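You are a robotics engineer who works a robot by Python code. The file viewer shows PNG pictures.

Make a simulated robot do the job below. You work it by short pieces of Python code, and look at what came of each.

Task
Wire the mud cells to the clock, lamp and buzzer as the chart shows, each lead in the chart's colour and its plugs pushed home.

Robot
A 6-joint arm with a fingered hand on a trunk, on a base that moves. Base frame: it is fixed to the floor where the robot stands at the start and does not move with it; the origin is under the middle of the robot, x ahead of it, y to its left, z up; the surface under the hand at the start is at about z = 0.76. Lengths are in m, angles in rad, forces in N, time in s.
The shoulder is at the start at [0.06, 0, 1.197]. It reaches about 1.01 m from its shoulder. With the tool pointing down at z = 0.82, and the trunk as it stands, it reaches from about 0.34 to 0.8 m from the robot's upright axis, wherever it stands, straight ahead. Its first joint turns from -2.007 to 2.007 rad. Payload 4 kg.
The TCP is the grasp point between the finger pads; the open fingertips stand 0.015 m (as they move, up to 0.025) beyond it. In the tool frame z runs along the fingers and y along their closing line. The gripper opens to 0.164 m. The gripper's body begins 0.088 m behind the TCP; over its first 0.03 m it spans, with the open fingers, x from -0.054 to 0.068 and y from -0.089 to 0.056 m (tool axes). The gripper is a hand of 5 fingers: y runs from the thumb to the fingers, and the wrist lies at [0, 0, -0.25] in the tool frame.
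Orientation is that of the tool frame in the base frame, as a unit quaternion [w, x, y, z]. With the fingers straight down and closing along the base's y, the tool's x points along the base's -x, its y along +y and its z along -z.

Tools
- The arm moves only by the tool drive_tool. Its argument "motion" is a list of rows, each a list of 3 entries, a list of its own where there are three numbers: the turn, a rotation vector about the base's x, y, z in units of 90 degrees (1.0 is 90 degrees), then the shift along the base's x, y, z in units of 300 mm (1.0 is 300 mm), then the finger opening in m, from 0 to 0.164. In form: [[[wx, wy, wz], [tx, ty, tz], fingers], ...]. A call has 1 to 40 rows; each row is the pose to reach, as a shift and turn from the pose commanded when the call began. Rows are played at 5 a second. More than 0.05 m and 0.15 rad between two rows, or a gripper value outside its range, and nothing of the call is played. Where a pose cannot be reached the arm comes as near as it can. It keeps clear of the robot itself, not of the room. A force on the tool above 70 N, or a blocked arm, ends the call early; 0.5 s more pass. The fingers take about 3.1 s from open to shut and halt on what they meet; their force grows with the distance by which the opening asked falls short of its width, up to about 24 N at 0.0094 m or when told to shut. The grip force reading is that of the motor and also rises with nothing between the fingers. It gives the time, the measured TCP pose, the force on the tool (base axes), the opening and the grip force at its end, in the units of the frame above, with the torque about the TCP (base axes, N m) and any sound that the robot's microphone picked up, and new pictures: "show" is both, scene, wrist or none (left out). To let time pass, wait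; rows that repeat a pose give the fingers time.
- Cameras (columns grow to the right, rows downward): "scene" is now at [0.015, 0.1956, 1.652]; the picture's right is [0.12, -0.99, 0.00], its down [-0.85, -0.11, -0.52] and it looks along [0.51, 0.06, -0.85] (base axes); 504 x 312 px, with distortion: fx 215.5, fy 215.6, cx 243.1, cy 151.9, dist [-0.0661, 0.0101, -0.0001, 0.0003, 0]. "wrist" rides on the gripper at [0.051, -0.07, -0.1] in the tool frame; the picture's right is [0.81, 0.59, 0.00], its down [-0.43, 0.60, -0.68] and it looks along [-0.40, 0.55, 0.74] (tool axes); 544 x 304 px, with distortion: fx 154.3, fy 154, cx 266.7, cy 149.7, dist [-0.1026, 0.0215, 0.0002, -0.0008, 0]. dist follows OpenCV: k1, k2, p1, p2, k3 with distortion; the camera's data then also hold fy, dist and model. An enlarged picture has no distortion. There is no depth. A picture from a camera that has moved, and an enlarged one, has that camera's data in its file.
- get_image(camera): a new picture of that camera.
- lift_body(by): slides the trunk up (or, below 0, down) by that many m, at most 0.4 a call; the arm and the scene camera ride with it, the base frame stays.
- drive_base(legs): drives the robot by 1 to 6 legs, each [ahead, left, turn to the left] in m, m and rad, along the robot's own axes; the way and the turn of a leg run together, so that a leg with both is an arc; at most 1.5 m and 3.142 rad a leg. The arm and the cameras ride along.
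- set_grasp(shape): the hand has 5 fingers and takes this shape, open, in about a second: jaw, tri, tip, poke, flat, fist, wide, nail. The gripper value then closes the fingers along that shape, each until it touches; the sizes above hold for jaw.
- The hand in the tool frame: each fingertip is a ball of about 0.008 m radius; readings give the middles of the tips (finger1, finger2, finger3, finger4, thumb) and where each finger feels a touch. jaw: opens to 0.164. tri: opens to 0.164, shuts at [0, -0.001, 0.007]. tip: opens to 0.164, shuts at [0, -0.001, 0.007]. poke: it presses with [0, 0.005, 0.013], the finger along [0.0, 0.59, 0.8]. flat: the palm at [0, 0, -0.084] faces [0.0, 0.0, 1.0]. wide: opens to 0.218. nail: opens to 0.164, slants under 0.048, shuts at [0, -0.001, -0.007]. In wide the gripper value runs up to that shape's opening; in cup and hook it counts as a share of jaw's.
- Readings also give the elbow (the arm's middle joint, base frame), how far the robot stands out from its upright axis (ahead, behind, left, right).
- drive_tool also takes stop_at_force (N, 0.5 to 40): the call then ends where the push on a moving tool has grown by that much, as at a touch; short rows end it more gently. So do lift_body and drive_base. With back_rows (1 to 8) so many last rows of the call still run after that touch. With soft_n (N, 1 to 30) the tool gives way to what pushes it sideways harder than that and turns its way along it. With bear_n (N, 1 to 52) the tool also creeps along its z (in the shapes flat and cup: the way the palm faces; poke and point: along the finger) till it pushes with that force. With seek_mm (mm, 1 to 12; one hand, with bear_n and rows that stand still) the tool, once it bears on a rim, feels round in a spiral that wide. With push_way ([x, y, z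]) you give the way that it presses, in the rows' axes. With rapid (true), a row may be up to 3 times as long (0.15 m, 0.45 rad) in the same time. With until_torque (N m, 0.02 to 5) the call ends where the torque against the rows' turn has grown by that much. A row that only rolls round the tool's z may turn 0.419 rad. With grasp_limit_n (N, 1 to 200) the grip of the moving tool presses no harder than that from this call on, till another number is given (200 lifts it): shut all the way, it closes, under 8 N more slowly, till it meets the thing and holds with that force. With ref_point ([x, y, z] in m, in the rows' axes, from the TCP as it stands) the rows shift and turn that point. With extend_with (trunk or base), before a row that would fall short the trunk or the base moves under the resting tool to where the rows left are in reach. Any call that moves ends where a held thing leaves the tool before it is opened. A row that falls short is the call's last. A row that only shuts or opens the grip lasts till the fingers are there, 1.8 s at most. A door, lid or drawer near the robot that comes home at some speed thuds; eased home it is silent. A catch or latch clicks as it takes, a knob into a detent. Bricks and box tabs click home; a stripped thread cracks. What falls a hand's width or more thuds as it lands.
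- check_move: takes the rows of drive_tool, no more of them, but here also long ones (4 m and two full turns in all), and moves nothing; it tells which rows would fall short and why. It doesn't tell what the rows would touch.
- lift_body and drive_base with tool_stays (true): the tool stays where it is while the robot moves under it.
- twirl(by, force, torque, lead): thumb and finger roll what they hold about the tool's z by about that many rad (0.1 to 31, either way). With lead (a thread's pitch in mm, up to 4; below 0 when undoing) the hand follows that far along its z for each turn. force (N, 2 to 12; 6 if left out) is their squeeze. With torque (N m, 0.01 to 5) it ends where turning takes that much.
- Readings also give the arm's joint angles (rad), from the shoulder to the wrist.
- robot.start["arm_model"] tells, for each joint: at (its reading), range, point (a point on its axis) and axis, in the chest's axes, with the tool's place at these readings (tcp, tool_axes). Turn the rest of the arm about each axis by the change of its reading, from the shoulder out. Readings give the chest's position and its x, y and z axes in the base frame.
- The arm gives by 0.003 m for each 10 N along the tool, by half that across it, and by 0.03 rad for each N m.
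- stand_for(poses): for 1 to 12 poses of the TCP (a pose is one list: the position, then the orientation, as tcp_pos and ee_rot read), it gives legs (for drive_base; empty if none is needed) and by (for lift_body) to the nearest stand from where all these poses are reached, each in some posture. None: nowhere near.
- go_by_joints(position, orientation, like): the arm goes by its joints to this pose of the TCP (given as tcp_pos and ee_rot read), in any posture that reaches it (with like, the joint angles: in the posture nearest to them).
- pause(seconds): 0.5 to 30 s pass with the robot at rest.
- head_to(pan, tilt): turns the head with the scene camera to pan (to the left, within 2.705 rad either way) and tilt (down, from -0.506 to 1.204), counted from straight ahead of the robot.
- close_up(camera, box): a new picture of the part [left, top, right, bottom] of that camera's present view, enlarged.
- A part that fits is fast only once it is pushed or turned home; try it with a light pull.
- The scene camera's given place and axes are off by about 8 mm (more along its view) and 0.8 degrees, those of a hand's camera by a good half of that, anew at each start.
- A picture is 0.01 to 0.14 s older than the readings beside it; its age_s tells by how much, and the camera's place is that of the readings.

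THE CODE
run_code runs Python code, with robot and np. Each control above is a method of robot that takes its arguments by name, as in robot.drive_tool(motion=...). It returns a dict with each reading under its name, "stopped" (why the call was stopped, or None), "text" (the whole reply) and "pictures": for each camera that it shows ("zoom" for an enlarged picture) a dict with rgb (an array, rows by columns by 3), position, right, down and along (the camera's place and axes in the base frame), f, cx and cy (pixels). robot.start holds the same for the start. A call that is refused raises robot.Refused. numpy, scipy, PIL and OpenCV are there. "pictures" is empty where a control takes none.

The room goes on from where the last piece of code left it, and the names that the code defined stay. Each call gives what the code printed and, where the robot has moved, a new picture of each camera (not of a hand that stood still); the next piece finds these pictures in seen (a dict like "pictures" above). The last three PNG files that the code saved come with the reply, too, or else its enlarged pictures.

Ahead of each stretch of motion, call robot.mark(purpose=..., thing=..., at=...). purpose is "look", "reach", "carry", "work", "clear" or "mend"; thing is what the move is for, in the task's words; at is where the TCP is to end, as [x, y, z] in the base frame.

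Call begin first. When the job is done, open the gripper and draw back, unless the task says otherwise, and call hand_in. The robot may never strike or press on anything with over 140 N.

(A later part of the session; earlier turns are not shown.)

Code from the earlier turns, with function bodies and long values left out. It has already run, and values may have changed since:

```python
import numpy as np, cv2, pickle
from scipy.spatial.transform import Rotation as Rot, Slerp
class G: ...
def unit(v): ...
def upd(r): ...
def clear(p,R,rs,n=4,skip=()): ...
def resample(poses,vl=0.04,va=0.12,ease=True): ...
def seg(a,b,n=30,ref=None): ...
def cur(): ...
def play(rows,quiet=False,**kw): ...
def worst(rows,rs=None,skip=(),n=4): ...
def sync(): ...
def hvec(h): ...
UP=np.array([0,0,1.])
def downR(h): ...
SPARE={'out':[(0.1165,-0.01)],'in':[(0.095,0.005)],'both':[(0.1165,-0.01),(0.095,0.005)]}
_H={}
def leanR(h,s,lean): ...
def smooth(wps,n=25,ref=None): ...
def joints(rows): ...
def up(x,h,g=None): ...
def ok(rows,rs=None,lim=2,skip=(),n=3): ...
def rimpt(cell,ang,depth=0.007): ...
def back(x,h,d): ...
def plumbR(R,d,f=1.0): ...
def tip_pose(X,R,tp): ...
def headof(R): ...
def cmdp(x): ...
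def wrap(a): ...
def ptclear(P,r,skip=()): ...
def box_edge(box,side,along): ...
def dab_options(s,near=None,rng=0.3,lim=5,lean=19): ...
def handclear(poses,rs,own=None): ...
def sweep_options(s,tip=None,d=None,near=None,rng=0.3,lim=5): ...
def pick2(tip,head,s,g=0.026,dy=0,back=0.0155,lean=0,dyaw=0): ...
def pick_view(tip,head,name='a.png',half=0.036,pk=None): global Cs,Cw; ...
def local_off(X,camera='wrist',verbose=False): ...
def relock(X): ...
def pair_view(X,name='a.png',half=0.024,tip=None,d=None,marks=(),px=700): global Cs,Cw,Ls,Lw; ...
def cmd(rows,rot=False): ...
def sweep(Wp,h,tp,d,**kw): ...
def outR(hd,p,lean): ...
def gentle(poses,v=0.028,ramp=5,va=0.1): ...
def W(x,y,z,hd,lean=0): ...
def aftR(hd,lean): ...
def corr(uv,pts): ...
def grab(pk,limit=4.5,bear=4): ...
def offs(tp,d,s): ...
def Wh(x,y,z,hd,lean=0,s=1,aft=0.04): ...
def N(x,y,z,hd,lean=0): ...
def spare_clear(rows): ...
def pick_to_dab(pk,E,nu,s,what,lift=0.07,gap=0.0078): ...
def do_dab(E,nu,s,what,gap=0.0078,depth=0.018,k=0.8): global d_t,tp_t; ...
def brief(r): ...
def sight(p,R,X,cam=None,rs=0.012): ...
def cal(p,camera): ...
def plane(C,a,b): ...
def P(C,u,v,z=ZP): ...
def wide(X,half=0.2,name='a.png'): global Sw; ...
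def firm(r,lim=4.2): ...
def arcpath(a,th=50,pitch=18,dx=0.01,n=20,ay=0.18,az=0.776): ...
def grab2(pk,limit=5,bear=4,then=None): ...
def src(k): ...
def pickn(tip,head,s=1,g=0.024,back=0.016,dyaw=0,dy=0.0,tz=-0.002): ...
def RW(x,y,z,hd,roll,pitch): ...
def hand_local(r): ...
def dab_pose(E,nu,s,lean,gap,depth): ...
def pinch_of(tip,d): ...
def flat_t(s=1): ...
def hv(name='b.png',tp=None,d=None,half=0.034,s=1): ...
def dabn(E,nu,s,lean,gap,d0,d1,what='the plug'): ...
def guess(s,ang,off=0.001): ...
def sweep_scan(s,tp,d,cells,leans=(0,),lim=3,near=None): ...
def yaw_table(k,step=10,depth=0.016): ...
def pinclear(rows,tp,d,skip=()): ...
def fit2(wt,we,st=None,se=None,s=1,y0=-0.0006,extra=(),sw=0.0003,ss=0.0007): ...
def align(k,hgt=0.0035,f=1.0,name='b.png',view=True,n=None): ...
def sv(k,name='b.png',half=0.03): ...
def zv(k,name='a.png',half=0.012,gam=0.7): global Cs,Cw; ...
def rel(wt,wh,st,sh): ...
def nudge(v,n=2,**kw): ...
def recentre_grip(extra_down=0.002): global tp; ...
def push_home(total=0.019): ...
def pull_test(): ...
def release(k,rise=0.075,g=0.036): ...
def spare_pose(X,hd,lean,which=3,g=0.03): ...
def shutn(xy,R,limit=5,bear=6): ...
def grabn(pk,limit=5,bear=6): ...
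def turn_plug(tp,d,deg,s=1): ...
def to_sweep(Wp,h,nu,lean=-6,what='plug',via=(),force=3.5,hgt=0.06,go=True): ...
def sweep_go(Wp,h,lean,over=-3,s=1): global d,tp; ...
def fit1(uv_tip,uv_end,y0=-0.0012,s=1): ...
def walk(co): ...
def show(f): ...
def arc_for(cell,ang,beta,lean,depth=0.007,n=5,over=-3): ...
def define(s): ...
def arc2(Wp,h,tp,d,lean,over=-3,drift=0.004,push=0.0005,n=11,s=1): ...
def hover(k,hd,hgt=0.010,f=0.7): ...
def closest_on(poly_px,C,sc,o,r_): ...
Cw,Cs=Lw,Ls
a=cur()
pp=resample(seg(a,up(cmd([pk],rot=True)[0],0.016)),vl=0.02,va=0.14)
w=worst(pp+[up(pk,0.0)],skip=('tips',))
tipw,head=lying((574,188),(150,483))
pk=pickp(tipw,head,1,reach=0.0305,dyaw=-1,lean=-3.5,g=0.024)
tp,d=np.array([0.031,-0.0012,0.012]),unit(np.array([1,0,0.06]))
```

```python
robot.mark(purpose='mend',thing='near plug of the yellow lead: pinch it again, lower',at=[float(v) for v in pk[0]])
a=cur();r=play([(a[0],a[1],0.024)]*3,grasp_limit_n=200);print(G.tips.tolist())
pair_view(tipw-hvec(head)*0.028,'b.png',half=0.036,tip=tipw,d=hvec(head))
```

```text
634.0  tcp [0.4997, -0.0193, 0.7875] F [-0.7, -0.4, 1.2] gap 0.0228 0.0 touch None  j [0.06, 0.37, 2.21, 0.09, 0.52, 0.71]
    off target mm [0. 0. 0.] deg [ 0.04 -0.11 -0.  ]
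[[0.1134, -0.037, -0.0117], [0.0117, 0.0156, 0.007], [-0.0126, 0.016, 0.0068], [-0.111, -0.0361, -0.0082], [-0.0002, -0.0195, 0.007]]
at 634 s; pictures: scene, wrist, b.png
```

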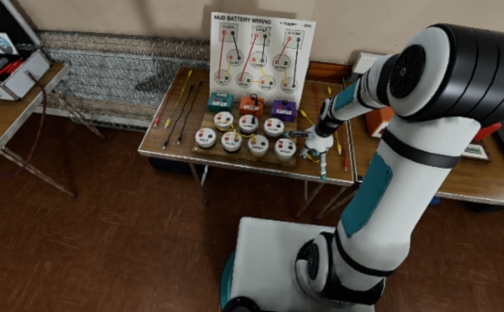

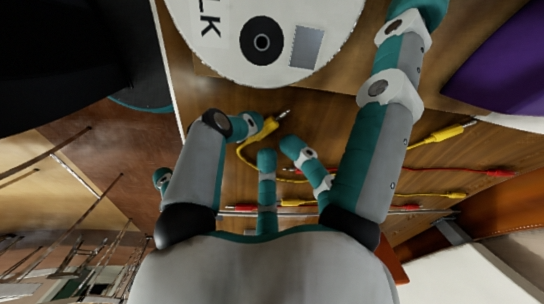

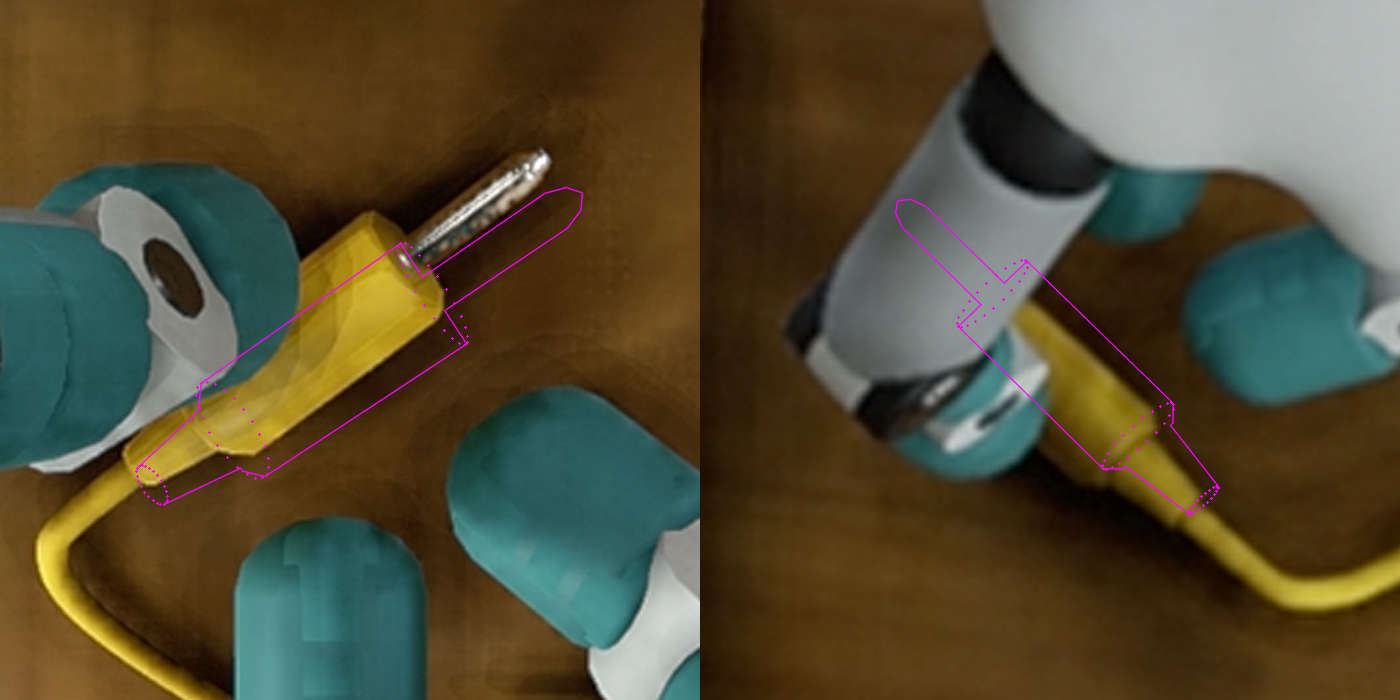

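```python
define('''
def grab4(pk,limit=4.5,bear=6):
    """lands the open tips beside the plug, presses them down, shuts, eases off the table"""
    b=cmd([pk],rot=True)[0]
    rows=[up(b,h_) for h_ in (0.022,0.014,0.008) if h_<G.cpos[2]-b[0][2]-0.002]+[up(b,0.004),up(b,0.002)]
    r=play(rows,quiet=True)
    if r.get('touch'): print('   touch on the way down',r['touch'],tow(G.tips[[1,2,4]])[:,2]);
    if r.get('touch') and tow(G.tips[[1,2,4]])[:,2].max()>0.7735: return False
    for i in range(2):
        G.cpos=np.r_[b[0][:2],G.p[2]]
        r=play([(G.cpos,b[1],G.cg)]*(4 if i==0 else 2),bear_n=bear,quiet=True)
        tz=tow(G.tips[[1,2,4]])[:,2];print('   pressed',tz,r.get('mean force'),r.get('touch'))
        if r['force'][2]>bear*0.7: break
    return shutn(b[0][:2],b[1],limit,bear)
''')
tipw,head=lying((546,154),(139,466))
pk=pickp(tipw,head,1,reach=0.0305,dyaw=-4,lean=-3.2,g=0.024)
robot.mark(purpose='reach',thing='near plug of the yellow lead for SAND−',at=[float(v) for v in pk[0]])
good=grab4(pk)
print(G.tips.tolist())
tp,d=np.array([0.031,-0.0012,0.012]),unit(np.array([1,0,0.06]))
hv('b.png',tp,d)
```

```text
{'wt': [0.518, 0.0064, 0.7664], 'we': [0.4803, -0.0325, 0.7664]}
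tip [0.5185 0.0068 0.7664] head 45.8 length 0.0541
   pressed [0.7691 0.7691 0.7685] [-0.22, -0.89, 3.97] [None, None, [-0.0148, 0.0112, 0.0153], None, [-0.0056, -0.0212, 0.0156]]
   shut 637.2 gap 0.0112 4.9 z [0.7945 0.7695 0.7706 0.7789 0.77  ] [None, [0.0045, 0.0074, 0.0121], [-0.0103, 0.0072, 0.0115], None, [-0.0029, -0.0137, 0.0145]] [-0.79, -1.5, 6.9]
   eased 638.4 gap 0.0118 force 4.9 [[0.0051, 0.0046, 0.0083], [-0.0067, 0.0053, 0.007], [-0.0001, -0.0082, 0.0091]] GOOD
[[0.0966, -0.0323, 0.0008], [0.0068, 0.0104, 0.0057], [-0.008, 0.0112, 0.0057], [-0.0971, -0.0329, 0.002], [-0.0001, -0.0144, 0.0071]]
at 638 s; pictures: scene, wrist, b.png
```

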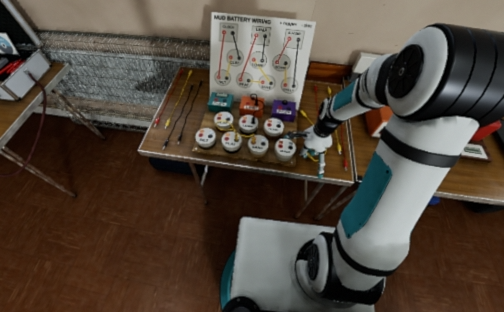

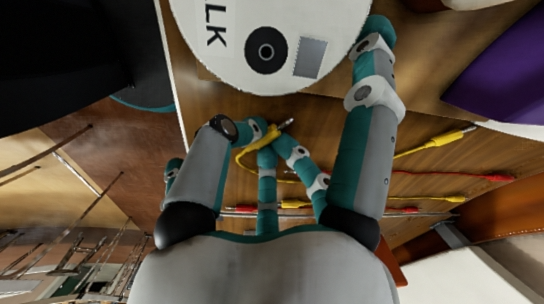

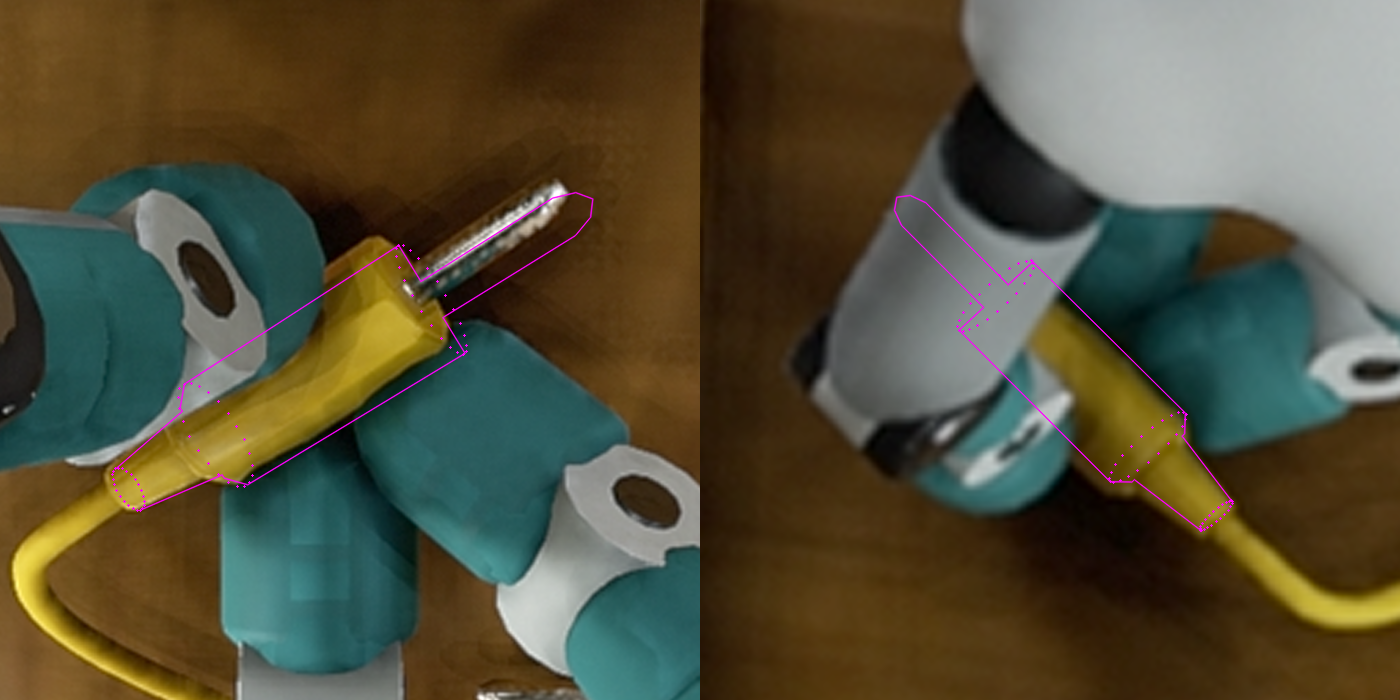

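```python
tp,d=fit1((564,187),(122,490),y0=-0.0016)
define('''
def dab_scan(cell,nus,leans=(13,16,19),depth=0.016,gap=0.0078,s=1):
    G.spare='in'
    for nu in nus:
        E=rim_edge(cell,nu);o=[]
        for ln in leans:
            P_=[dab_pose(E,nu,s,ln,gap,dp) for dp in (0.0,depth)]
            w=handclear(P_,0.012,cell)
            t1,d1=turn_plug(tp,d,20,s);pc=min(pinclear([P_[0]],tp,d,skip=(cell,))[0],pinclear([dab_pose(E,nu,s,ln,gap,0.006)],t1,d1,skip=(cell,))[0])
            j=joints(P_);o.append('%d:%.0f %s %s pin%.0f%s'%(ln,w[0],w[1],w[2],pc,'' if j['err']<0.002 else ' REACH'))
        print(cell,nu,o)
''')
dab_scan('CHALK',range(-70,-10,10))
```

```text
tip [ 0.029  -0.0022  0.0146] len 0.0547 down 5.3 side -1.4 pinch [-0.0006 -0.0015  0.0119] to tip 0.0297 offs 5.7
CHALK -70 ['13:18 SAND spare3 pin20', '16:17 table spare0 pin18', '19:13 table spare0 pin17']
CHALK -60 ['13:20 board tip1 pin17', '16:17 table spare0 pin16', '19:13 table spare0 pin14']
CHALK -50 ['13:10 board spare0 pin16', '16:6 board spare0 pin15', '19:2 board spare0 pin14']
CHALK -40 ['13:6 BUZZER spare0 pin16', '16:3 board spare0 pin15', '19:-1 board spare0 pin14']
CHALK -30 ['13:2 BUZZER spare0 pin16', '16:3 BUZZER spare0 pin15', '19:-1 board spare0 pin14']
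CHALK -20 ['13:3 BUZZER spare0 pin16', '16:3 BUZZER spare0 pin15', '19:-1 board spare0 pin14']
at 638 s; pictures: none, as the robot has not moved
```

```python
define('''
def go_dab(cell,nu,via,lean=16,gap=0.0078,d1=0.016,s=1,E=None,what='plug',force=4,vl=0.028,va=0.125):
    global tp,d
    if E is None: E=rim_edge(cell,nu)
    E=E+G.ow
    pre=dab_pose(E,nu,s,lean,gap,-0.014)
    pp=resample(smooth([cur()]+list(via)+[up(pre,0.014),pre]),vl=vl,va=va)
    G.spare='in';j=joints(pp);w=worst(pp[1:],rs=0.012);pc=pinclear(pp[1:],tp,d)
    print(len(pp),j['err'],j['step'],j['j6'],j['j7'],w,pc)
    if j['err']>0.002 or w[0][0]<1 or pc[0]<1: print('NOT MOVED');return False
    robot.mark(purpose='carry',thing=what+': to a rim to tilt it',at=[float(v) for v in pre[0]])
    r=play(pp,grasp_limit_n=force)
    if r['stopped'] or r['finger_gap']<0.008: return False
    relock(E);E=E-G.ow*0+0
    return True
''')
define('''
def do_dab2(cell,nu,lean=16,gap=0.0078,d1=0.016,s=1,E=None,what='plug',force=3.6,ang=46):
    global tp,d
    if E is None: E=rim_edge(cell,nu)
    E=E+G.ow
    rows=cmd([dab_pose(E,nu,s,lean,gap,dp) for dp in np.linspace(-0.009,d1,8)])
    robot.mark(purpose='work',thing='tilt the '+what+' pin-down on a rim',at=[float(v) for v in rows[-1][0]])
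    r=play(rows,stop_at_force=8,grasp_limit_n=force)
    print('   tips',G.tips[[1,2,4]].tolist())
    an=np.radians(ang);d=np.array([s*np.cos(an),0,np.sin(an)]);tp=np.array([-0.001*s,-0.001,0.0075])+d*0.031
    return r
''')
a=cur();G.ow=np.array([-0.001,0.0005,0])
via=[(a[0]+np.array([0.002,0.0,0.035]),leanR(38,1,0),0.0),(np.array([0.518,0.015,0.855]),leanR(0,1,8),0.0)]
if go_dab('CHALK',-48,via,lean=16,what='yellow plug'):
    hv('a.png',tp,d)
    r=do_dab2('CHALK',-48,lean=16,what='yellow plug')
hv('b.png',tp,d)
```

```text
13 0.0 [0.02, 0.03, 0.04, 0.05, 0.08, 0.15] (np.float64(0.57), np.float64(0.99)) (np.float64(0.78), np.float64(1.93)) [(7.7, 'CHALK', 'tip4', 11), (15.4, 'OCHRE', 'spare0', 1), (20.5, 'BUZZER', 'spare0', 11), (33.5, 'board', 'spare0', 11)] (10.8, 'CHALK', 11)
639.8 STOP stopped in row 5: the held thing left the tool; the commanded pose is  tcp [0.5035, -0.0074, 0.8306] F [0.3, 0.2, 0.1] gap 0.0003 1.9 touch None  j [0.0, 0.32, 2.12, -0.02, 0.73, 1.09]
    off target mm [-20.7 -48.7  -9.5] deg [ -4.84 -13.37  58.24]
at 640 s; pictures: scene, wrist, b.png
```

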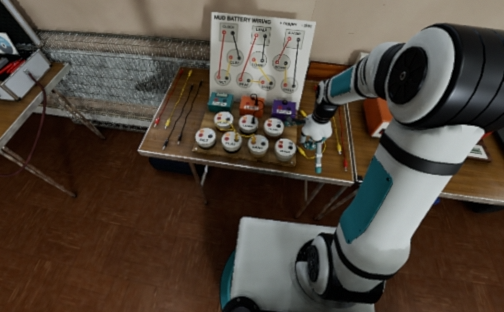

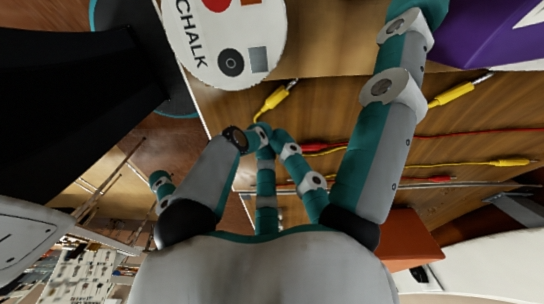

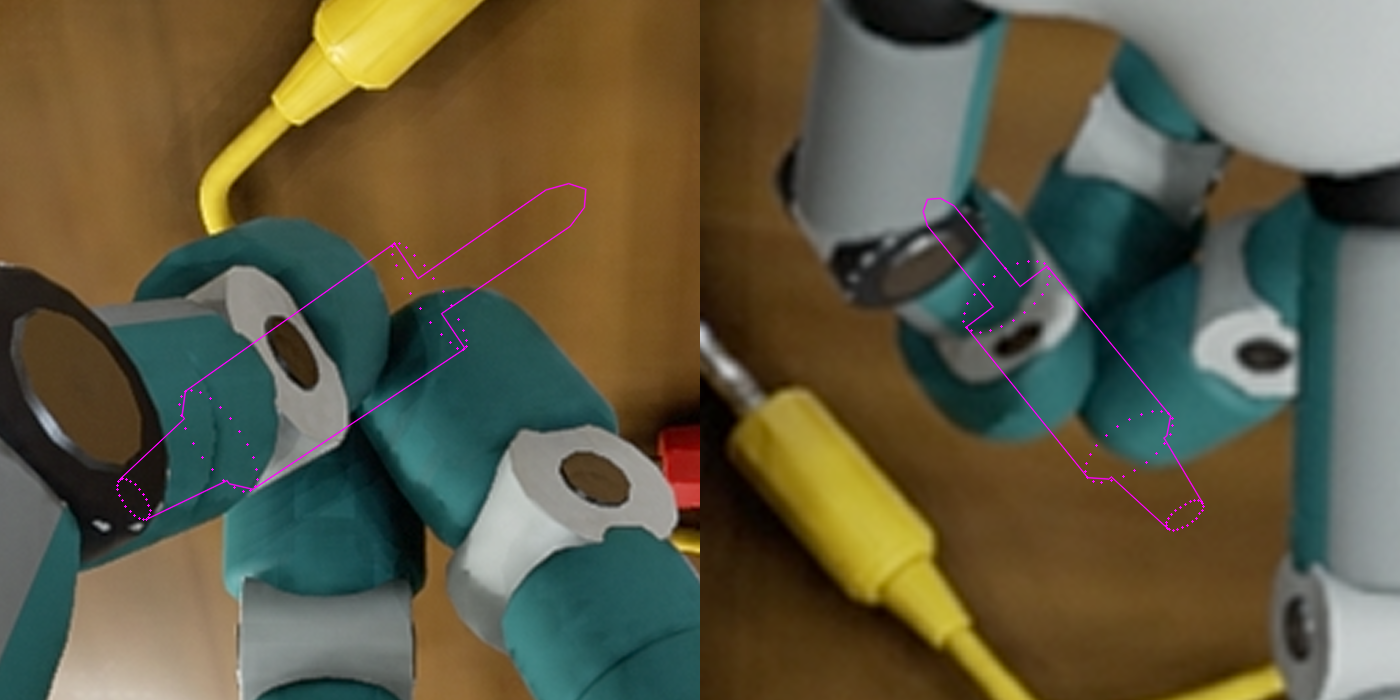

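```python
sync();G.cg=0.001;a=cur()
robot.mark(purpose='mend',thing='near plug of the yellow lead: take it with the nails',at=[0.5,-0.02,0.88])
r=play(resample(seg((a[0],a[1],0.001),(np.array([0.50,-0.03,0.885]),downR(30),0.05)),vl=0.03),grasp_limit_n=200)
r=upd(robot.set_grasp(shape='nail'));G.cg=0.164;G.tz=-0.0078;print(G.tips.tolist())
wide((0.6,-0.02,0.77),0.2,'a.png')
pair_view(np.array([0.50,-0.015,0.7664]),'b.png',half=0.05)
```

```text
642.0  tcp [0.5012, -0.0304, 0.8853] F [0.1, -0.9, 0.0] gap 0.036 0.0 touch None  j [0.06, 0.18, 2.14, 0.0, 0.81, 0.99]
    off target mm [ 1.2 -0.4  0.3] deg [-0.02 -0.36  0.02]
[[0.1129, -0.0356, -0.0119], [0.0522, 0.0709, 0.0064], [-0.0523, 0.0716, 0.0075], [-0.1128, -0.0375, -0.0107], [-0.0002, -0.0883, 0.0071]]
at 643 s; pictures: scene, wrist, a.png, b.png
```

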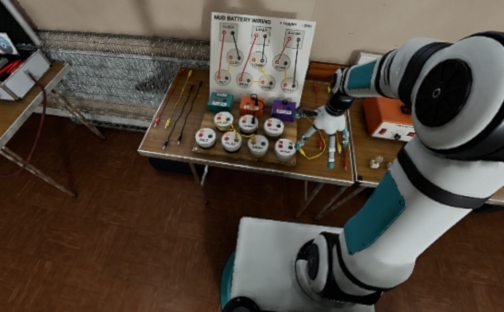

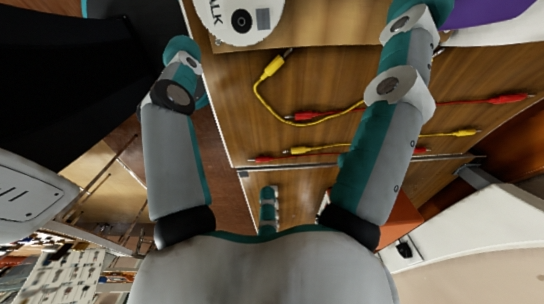

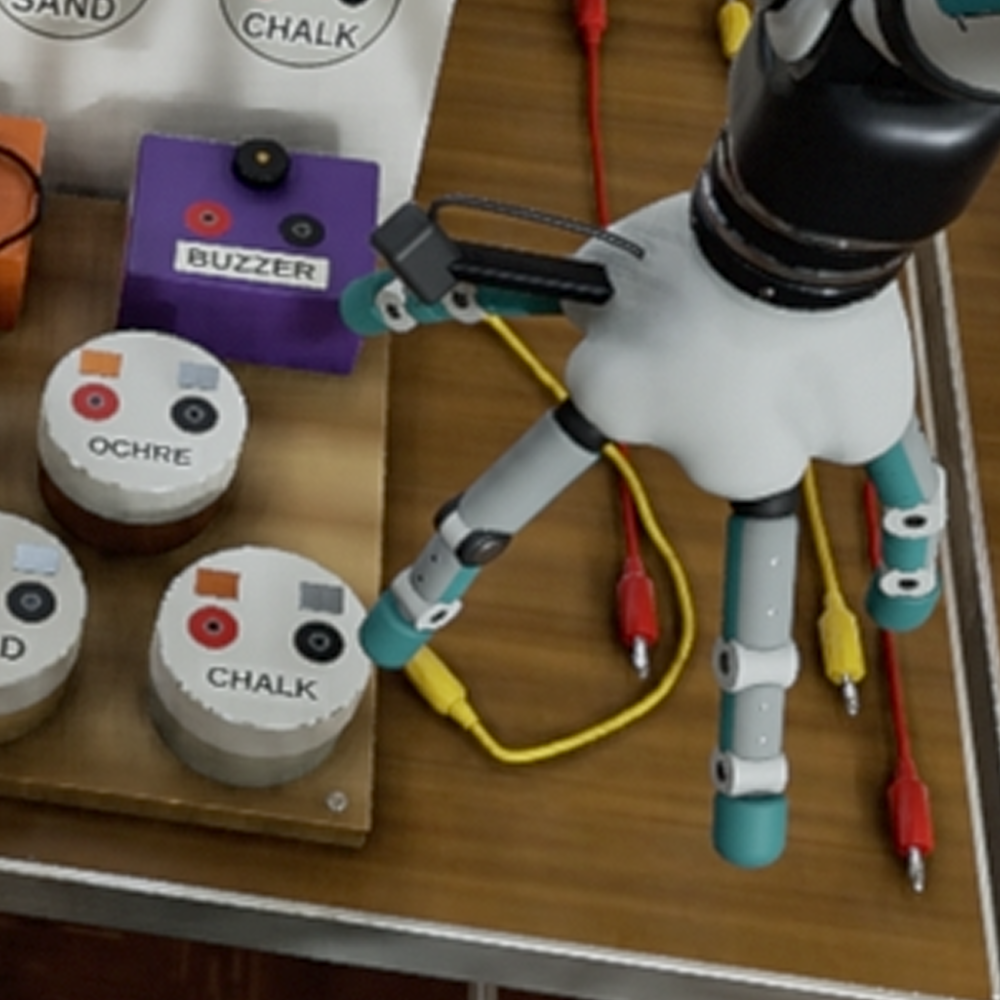

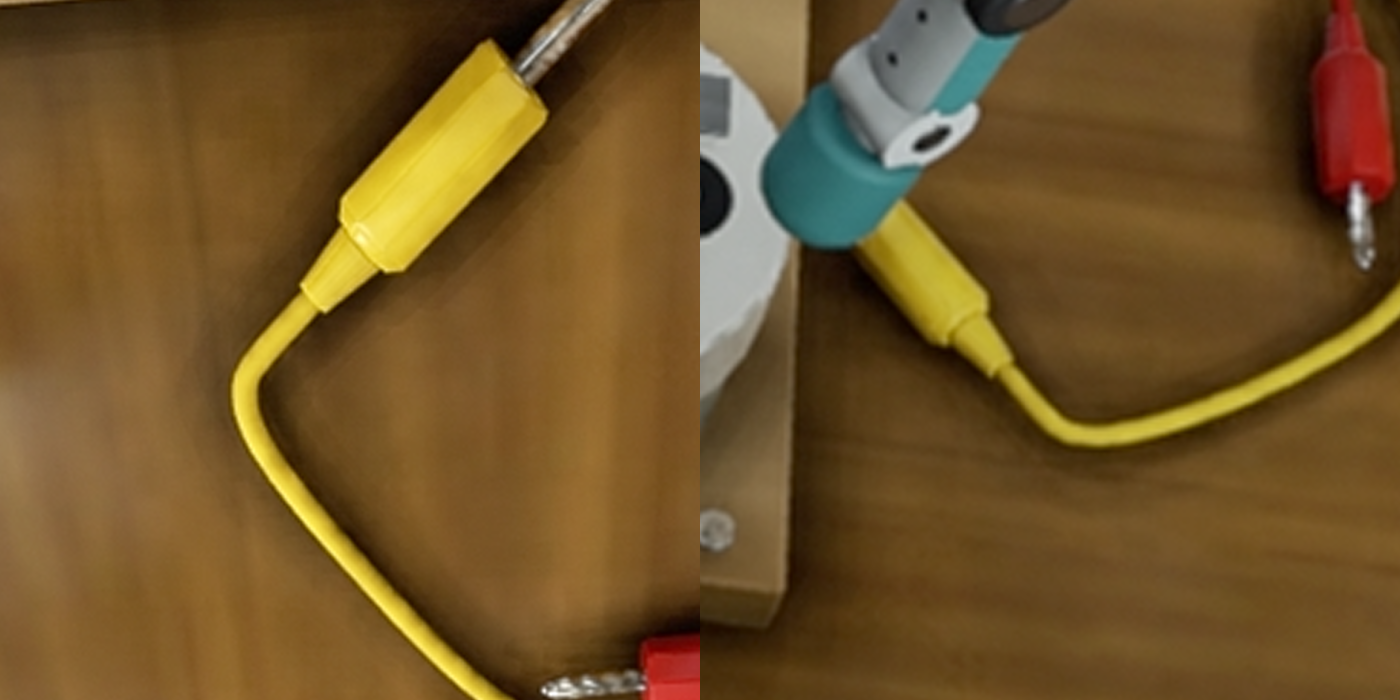

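```python
kink=P(Cw,243,390,0.763);seg2=P(Cw,480,690,0.7625);be=P(Cw,314,300,0.7664);print(kink,seg2,be)
th=np.array([0,-0.0883,0.007])
def thumb_pose(X,hd,roll=11):
    R=downR(hd)*Rot.from_rotvec([-np.radians(roll),0,0])
    assert R.apply(th)[2]<R.apply([0,0.07,0.007])[2]
    return (np.asarray(X)-R.apply(th),R,0.164)
p0=thumb_pose([0.4955,-0.040,0.7712],15);p1=thumb_pose([0.457,-0.108,0.7712],15)
print(p0[0],[ (p0[0]+p0[1].apply(t)).round(3).tolist() for t in G.tips])
a=cur();a=(a[0],a[1],0.164)
pp=resample(smooth([a,up(p0,0.05),p0]),vl=0.03);p2=resample(seg(p0,p1),vl=0.015)
G.spare='out';print(joints(pp+p2),worst(pp+p2,skip=('tips',)))
robot.mark(purpose='mend',thing='yellow lead: draw its near end away from the board',at=[float(v) for v in p1[0]])
r=play(pp+p2+[up(p1,0.012),up(p1,0.035)],stop_at_force=None) if False else play(pp)
if not r.get('touch') or abs(r['force'][2])<3:
    r=play(p2+[up(p1,0.01),up(p1,0.03)])
wide((0.57,-0.06,0.77),0.2,'a.png')
pair_view(np.array([0.48,-0.07,0.7664]),'b.png',half=0.06)
```

```text
[ 0.4835 -0.0201  0.763 ] [ 0.5154 -0.0742  0.7625] [ 0.4958 -0.0077  0.7664]
[ 0.5176 -0.1224  0.7949] [[0.617, -0.057, 0.8], [0.586, -0.177, 0.802], [0.486, -0.205, 0.801], [0.399, -0.114, 0.798], [0.495, -0.04, 0.771]]
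{'err': 0.0, 'step': [0.03, 0.05, 0.01, 0.08, 0.06, 0.11], 'j6': (np.float64(0.48), np.float64(0.79)), 'j7': (np.float64(1.03), np.float64(1.44)), 'end': [0.34, 0.37, 2.2, -0.34, 0.48, 1.27]} [(28.9, 'table', 'spare0', 6), (43.5, 'supply', 'fin1', 11), (48.5, 'CHALK', 'tip4', 2), (56.8, 'board', 'fin4', 6)]
644.9  tcp [0.5185, -0.1215, 0.7943] F [0.6, -0.9, -0.5] gap 0.163 0.1 touch None  j [0.16, 0.41, 2.14, -0.35, 0.53, 1.44]
    off target mm [ 0.9  0.9 -0.6] deg [-0.07 -0.29  0.03]
647.1  tcp [0.4793, -0.1902, 0.8251] F [-0.6, 0.3, -0.4] gap 0.163 0.0 touch None  j [0.34, 0.3, 2.2, -0.3, 0.55, 1.22]
    off target mm [0.2 0.2 0.2] deg [-0.06 -0.41  0.04]
at 647 s; pictures: scene, wrist, a.png, b.png
```

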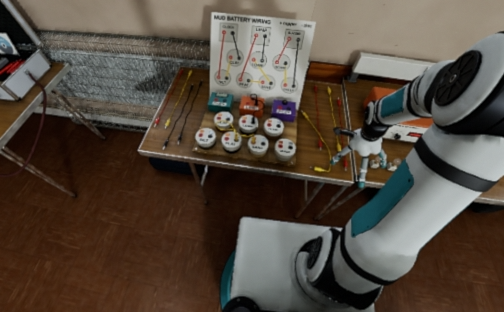

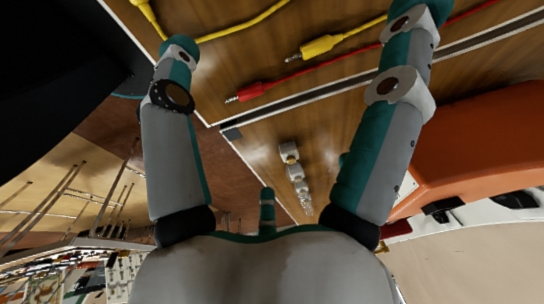

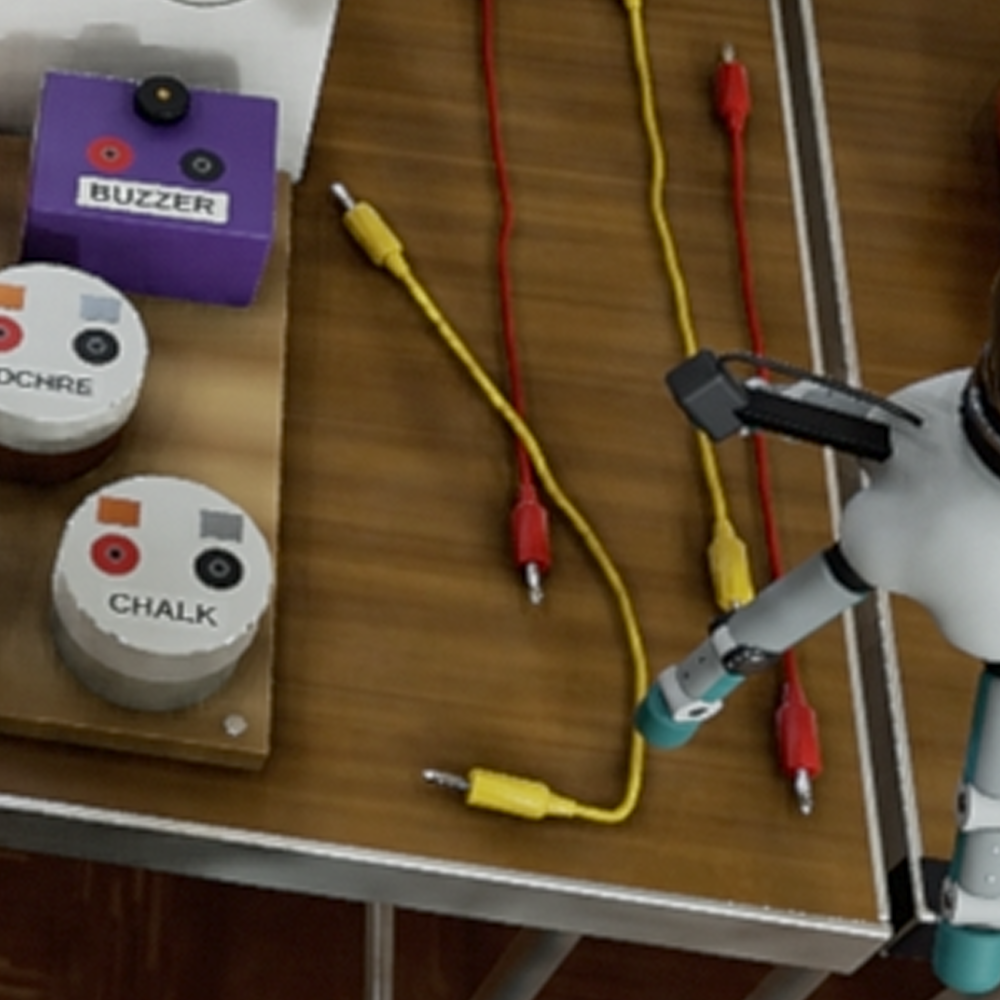

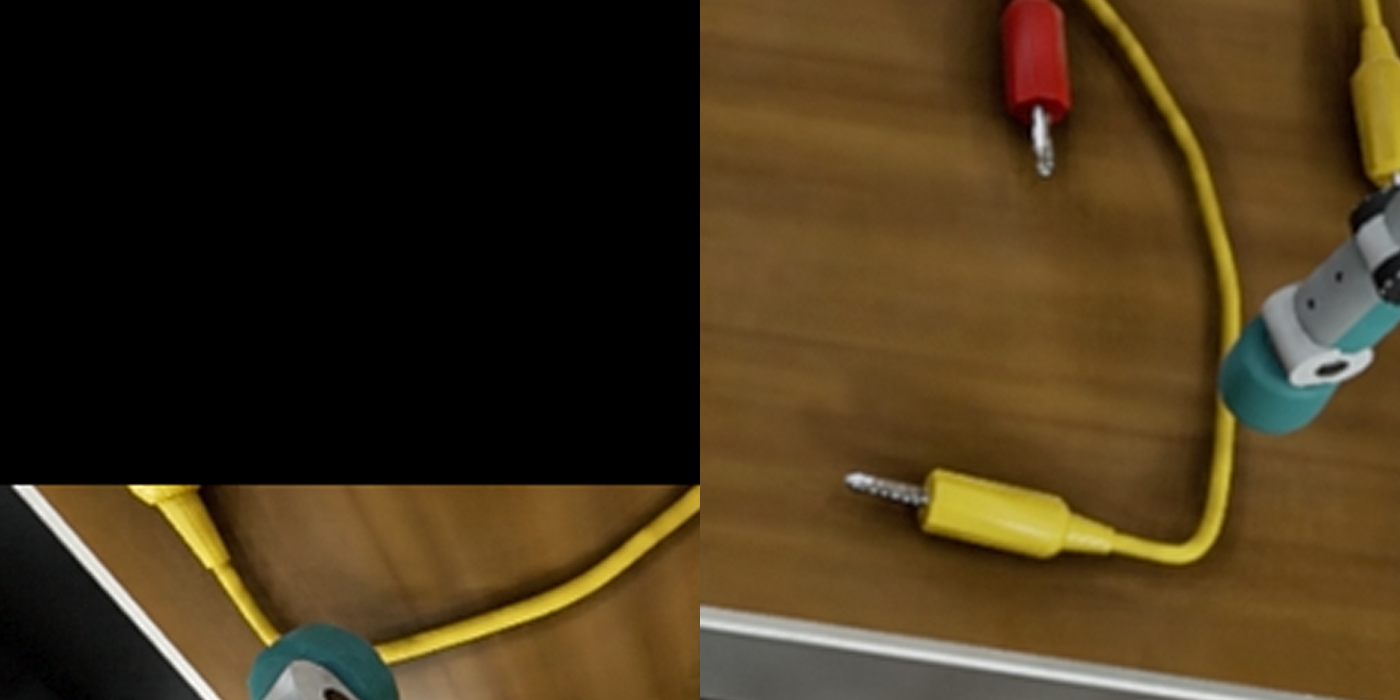

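```python
G.ow=np.array([-0.001,0.0005,0]);tipw,head=lying(None,None,(845,481),(1117,543))
def pickN(tip,head,s=1,reach=0.0305,dyaw=0,lean=0,g=0.024,tz=-0.002):
    R=leanR(head+dyaw,s,lean);c=tip-hvec(head)*reach;c[2]=0.7690
    return (c-R.apply([0,-0.0012,tz]),R,g)
pk=pickN(tipw,head)
a=cur()
pp=resample(smooth([a,(np.array([0.45,-0.10,0.845]),downR(55),0.075),up(pk,0.05,0.03),up(pk,0.022)]),vl=0.03,va=0.14)
G.spare='out'
if ok(pp,skip=('tips',)):
    robot.mark(purpose='reach',thing='near plug of the yellow lead for SAND−',at=[float(v) for v in pk[0]])
    r=play(pp+[pp[-1]]);print(G.tips.tolist())
    pair_view(tipw-hvec(head)*0.028,'b.png',half=0.036,tip=tipw,d=hvec(head))
```

```text
{'st': [0.4424, -0.0251, 0.7664], 'se': [0.4349, -0.0808, 0.7664]}
tip [ 0.4423 -0.0255  0.7664] head 82.3 length 0.0562
16 rows [(17.4, 'CHALK', 'spare0', 11), (22.9, 'board', 'spare0', 15), (30.0, 'table', 'spare0', 15)] {'err': 0.0, 'step': [0.02, 0.04, 0.01, 0.04, 0.05, 0.1], 'j6': (0.51, 0.66), 'j7': (0.0, 1.18), 'end': [0.13, 0.29, 2.35, -0.0, 0.51, 0.0]}
651.0  tcp [0.4386, -0.0561, 0.788] F [-0.3, 0.4, 0.2] gap 0.0248 0.1 touch None  j [0.14, 0.28, 2.35, 0.01, 0.51, -0.02]
    off target mm [-0.9 -0.2 -1. ] deg [ 0.17  0.15 -0.01]
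[[0.1118, -0.0354, -0.0099], [0.0122, 0.0163, -0.0079], [-0.0104, 0.0151, -0.0088], [-0.1123, -0.0362, -0.0107], [0.0002, -0.019, -0.0076]]
at 651 s; pictures: scene, wrist, b.png
```

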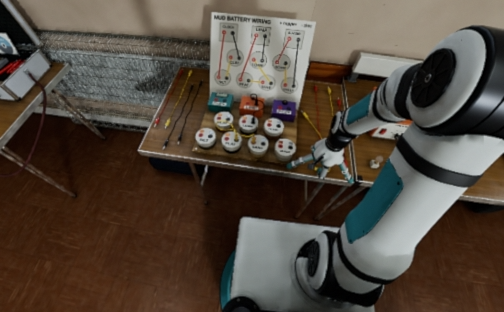

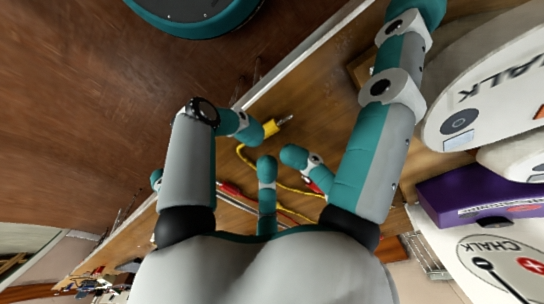

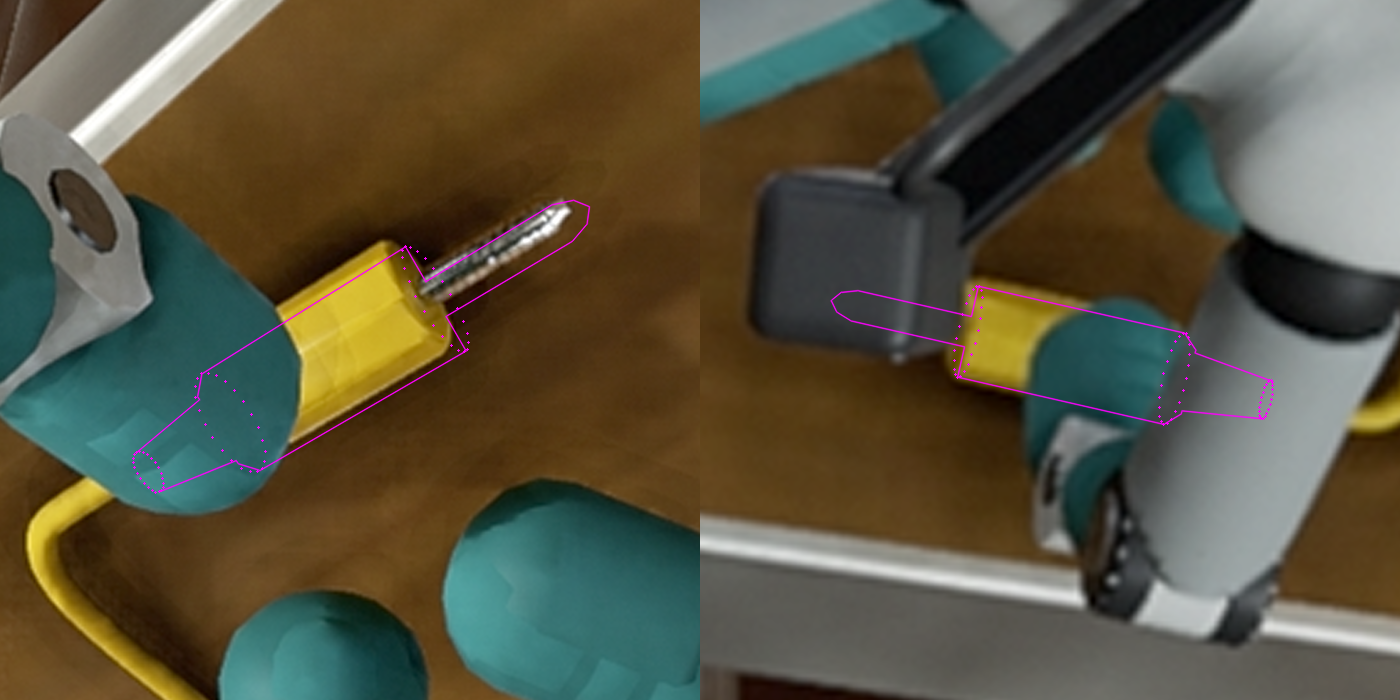

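```python
tipw=P(Cw,571,206,0.7664);f_=P(Cw,420,294,0.7664);print(tipw,np.degrees(np.arctan2(*(tipw-f_)[[1,0]])))
pk=pickN(tipw,83,tz=G.tz,dyaw=2)
good=grab4(pk,limit=5,bear=4.5)
print(G.tips.tolist())
tp,d=np.array([0.031,-0.0012,G.tz+0.001]),unit(np.array([1,0,0.0]))
hv('b.png',tp,d)
```

```text
[ 0.4411 -0.0267  0.7664] 81.20081336330405
   pressed [0.7691 0.7683 0.7683] [-0.3, 0.05, 1.05] [None, [0.0113, 0.0155, 0.0], [-0.0126, 0.0155, -0.0001], None, [0.0, -0.0184, 0.0]]
   shut 654.6 gap 0.0137 5.5 z [0.7718 0.7677 0.7678 0.7694 0.7677] [None, [0.0083, 0.0084, -0.0034], [-0.0065, 0.0075, -0.0046], None, [-0.0003, -0.0111, -0.0037]] [0.21, -0.24, 4.55]
   eased 655.9 gap 0.0125 force 4.7 [[0.0071, 0.0054, -0.0075], [-0.0073, 0.0053, -0.0075], [-0.0005, -0.0078, -0.007]] GOOD
[[0.095, -0.0316, 0.0017], [0.008, 0.0106, -0.0077], [-0.0082, 0.0115, -0.0079], [-0.0969, -0.032, 0.0012], [-0.0003, -0.0128, -0.0087]]
at 656 s; pictures: scene, wrist, b.png
```

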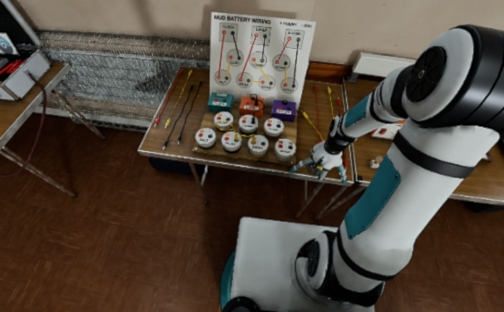

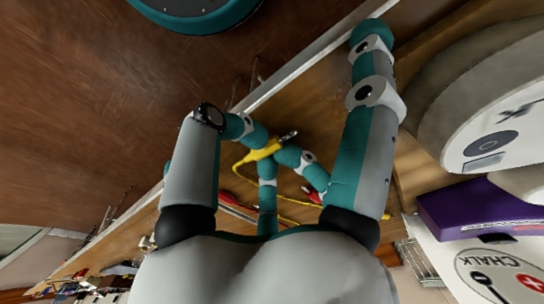

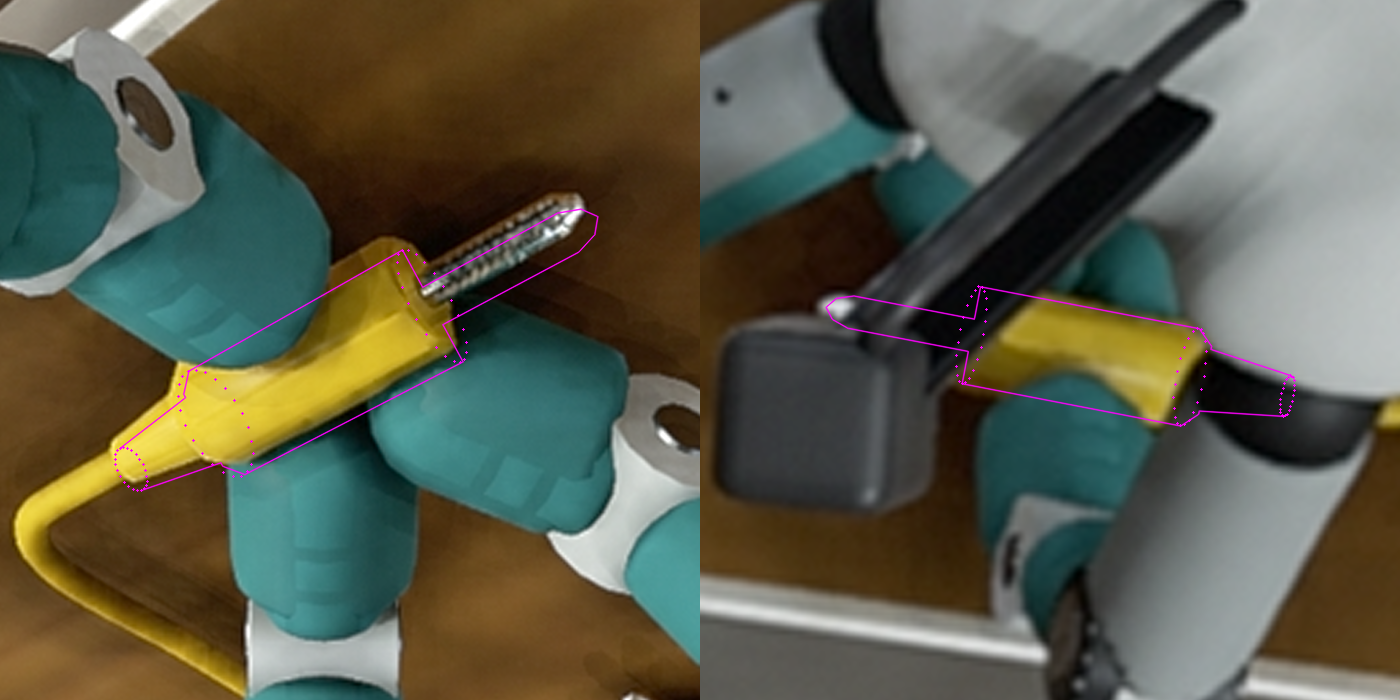

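```python
tp,d=fit1((584,202),(124,460),y0=-0.0012)
SPARE['in']=[(0.101,0.002)];SPARE['both']=[(0.1175,-0.01),(0.101,0.002)];_H.clear()
define('''
def dab2(cell,nu,lean,ang=47,A=0.0205,r_=0.0048,dH=12,n=9,E=None,a0=None):
    """poses: the boot rests on the lid's edge and the pinch swings down round it"""
    if E is None: E=rim_edge(cell,nu)
    E=E-hvec(nu)*0.0008-UP*0.0023;H=nu+dH;R=leanR(H,1,lean);pc=np.array([0,-0.001,G.tz])
    if a0 is None: a0=np.degrees(np.arctan2(d[2],d[0]))
    out=[]
    for th in np.radians(np.linspace(a0+lean-7,ang+lean,n)):
        c=E+hvec(H)*(A*np.cos(th)+r_*np.sin(th))-UP*(A*np.sin(th)-r_*np.cos(th))
        out.append((c-R.apply(pc),R,0.0))
    return out
''')
define('''
def dab_scan(cell,nus,leans=(4,8,12,16),**kw):
    G.spare='in'
    for nu in nus:
        o=[]
        for ln in leans:
            P_=dab2(cell,nu,ln,n=3,**kw);w=handclear(P_,0.012,None if False else cell)
            own=clear(P_[-1][0],P_[-1][1],0.012,20);own=[x for x in own if x[1]==cell][0]
            j=joints(P_);o.append('%d:%.0f %s %s own %.0f %s%s'%(ln,w[0],w[1],w[2],own[0],own[2],'' if j['err']<0.002 else ' REACH'))
        print(cell,nu,o)
''')
dab_scan('CHALK',range(170,240,10))
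yaw_table('SAND-',step=10)
```

```text
tip [ 0.0303 -0.0016 -0.0045] len 0.0559 down 0.1 side -0.6 pinch [-0.     -0.0013 -0.0046] to tip 0.0303 offs 3.5
CHALK 170 ['4:-9 CHALK spare3 own -9 spare3', '8:-7 CHALK spare3 own -7 spare3', '12:-4 CHALK spare3 own -4 spare3', '16:-2 CHALK spare3 own -2 spare3']
CHALK 180 ['4:-9 CHALK spare3 own -9 spare3', '8:-7 CHALK spare3 own -7 spare3', '12:-4 CHALK spare3 own -4 spare3', '16:-2 CHALK spare3 own -2 spare3']
CHALK 190 ['4:-9 CHALK spare3 own -9 spare3', '8:-7 CHALK spare3 own -7 spare3', '12:-4 CHALK spare3 own -4 spare3', '16:-2 CHALK spare3 own -2 spare3']
CHALK 200 ['4:-9 CHALK spare3 own -9 spare3', '8:-7 CHALK spare3 own -7 spare3', '12:-4 CHALK spare3 own -4 spare3', '16:-2 CHALK spare3 own -2 spare3']
CHALK 210 ['4:-9 CHALK spare3 own -9 spare3', '8:-7 CHALK spare3 own -7 spare3', '12:-4 CHALK spare3 own -4 spare3', '16:-2 table spare0 own -2 spare3']
CHALK 220 ['4:-9 CHALK spare3 own -9 spare3', '8:-7 CHALK spare3 own -7 spare3', '12:-4 CHALK spare3 own -4 spare3', '16:-2 table spare0 own -2 spare3']
CHALK 230 ['4:-9 CHALK spare3 own -9 spare3', '8:-7 CHALK spare3 own -7 spare3', '12:-4 CHALK spare3 own -4 spare3', '16:-2 table spare0 own -2 spare3']
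SAND- -180:-2 -170:-2 -160:-7 -150:-13 -140:-12 -130:-6 -120:-2 -110:-2 -100:-2 -90:-2 -80:-5 -70:-8 -60:-2 -50:-2 -40:-2 -30:-2 -20:-4 -10:-11 0:-14 10:-8 20:-2 30:-2 40:2 50:-1 60:-2 70:-13 80:-2 90:-2 100:-2 110:-2 120:-2 130:-8 140:-14 150:-11 160:-4 170:-2
at 656 s; pictures: none, as the robot has not moved
```

```python
tp=tp-np.array([0,0,0.0008])
dab_scan('CHALK',range(140,210,10),leans=(6,10,14),dH=0,A=0.0215)
define('''
def hole_scan(k,hds=range(-80,250,10),ang=46,L=0.029,lean=0,cam=None):
    """room for the hand from the tilted start to the pushed-home end, and for the head camera's sight at the start"""
    G.spare='in';H=SOCK[k];pc=np.array([0,-0.001,G.tz]);o=[]
    for hd in hds:
        P_=[]
        for th,dz in ((ang+lean,0),(65,-0.001),(88,-0.004)):
            R=leanR(hd,1,lean if th<60 else 0);th=np.radians(th)
            P_.append((H+UP*dz+L*(-np.cos(th)*hvec(hd)+np.sin(th)*UP)-R.apply(pc),R,0))
        P_.append((H+UP*0.0195-downR(hd).apply(pc),downR(hd),0))
        w=handclear(P_,0.012,None);j=joints(P_[-1:]) 
        sg=sight(P_[0][0],P_[0][1],H+UP*0.002,cam=cam)[0]
        if w[0]>-3: o.append('%d:%.0f(%s,%s) see %d'%(hd,w[0],w[1][:10],w[2],sg))
    print(k,' | '.join(o))
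''')
G.scam=np.array(robot.get_image(camera='scene')['pictures']['scene']['position']);print(G.scam)
hole_scan('SAND-');hole_scan('LOAM+')
```

```text
CHALK 140 ['6:-6 CHALK spare3 own -6 spare3', '10:-3 CHALK spare3 own -3 spare3', '14:-4 CHALK fin2 own -4 fin2']
CHALK 150 ['6:-6 CHALK spare3 own -6 spare3', '10:-3 CHALK spare3 own -3 spare3', '14:-4 CHALK fin2 own -4 fin2']
CHALK 160 ['6:-6 CHALK spare3 own -6 spare3', '10:-3 CHALK spare3 own -3 spare3', '14:-4 CHALK fin2 own -4 fin2']
CHALK 170 ['6:-6 CHALK spare3 own -6 spare3', '10:-3 CHALK spare3 own -3 spare3', '14:-4 CHALK fin2 own -4 fin2']
CHALK 180 ['6:-6 CHALK spare3 own -6 spare3', '10:-3 CHALK spare3 own -3 spare3', '14:-4 CHALK fin2 own -4 fin2']
CHALK 190 ['6:-6 CHALK spare3 own -6 spare3', '10:-3 CHALK spare3 own -3 spare3', '14:-4 CHALK fin2 own -4 fin2']
CHALK 200 ['6:-6 CHALK spare3 own -6 spare3', '10:-3 CHALK spare3 own -3 spare3', '14:-4 CHALK fin2 own -4 fin2']
[0.0296 0.1903 1.4998]
SAND- 20:-2(plug SAND+,fin4) see -2 | 30:1(LOAM,spare0) see 0 | 40:4(LOAM,spare0) see 1 | 50:3(PEAT,spare0) see 2 | 60:1(PEAT,spare0) see -7 | 80:1(PEAT,spare0) see 5 | 90:1(CHALK,spare3) see 11 | 100:1(CHALK,spare3) see -3 | 110:1(CHALK,spare3) see -18 | 120:-1(plug SAND+,fin1) see -9
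LOAM+ -80:1(CLAY,spare3) see -4 | -70:1(CLAY,spare3) see -6 | -60:-1(plug LOAM-,fin1) see -7 | 90:1(plug LOAM-,tip2) see 5 | 100:1(OCHRE,spare3) see 13 | 110:-0(plug LOAM-,tip4) see 1 | 200:-2(plug LOAM-,fin4) see 15 | 210:1(LAMP,spare3) see 15 | 220:4(SAND,spare0) see 14 | 230:3(OCHRE,spare0) see 11 | 240:1(CLOCK,spare3) see 7
at 656 s; pictures: none, as the robot has not moved
```

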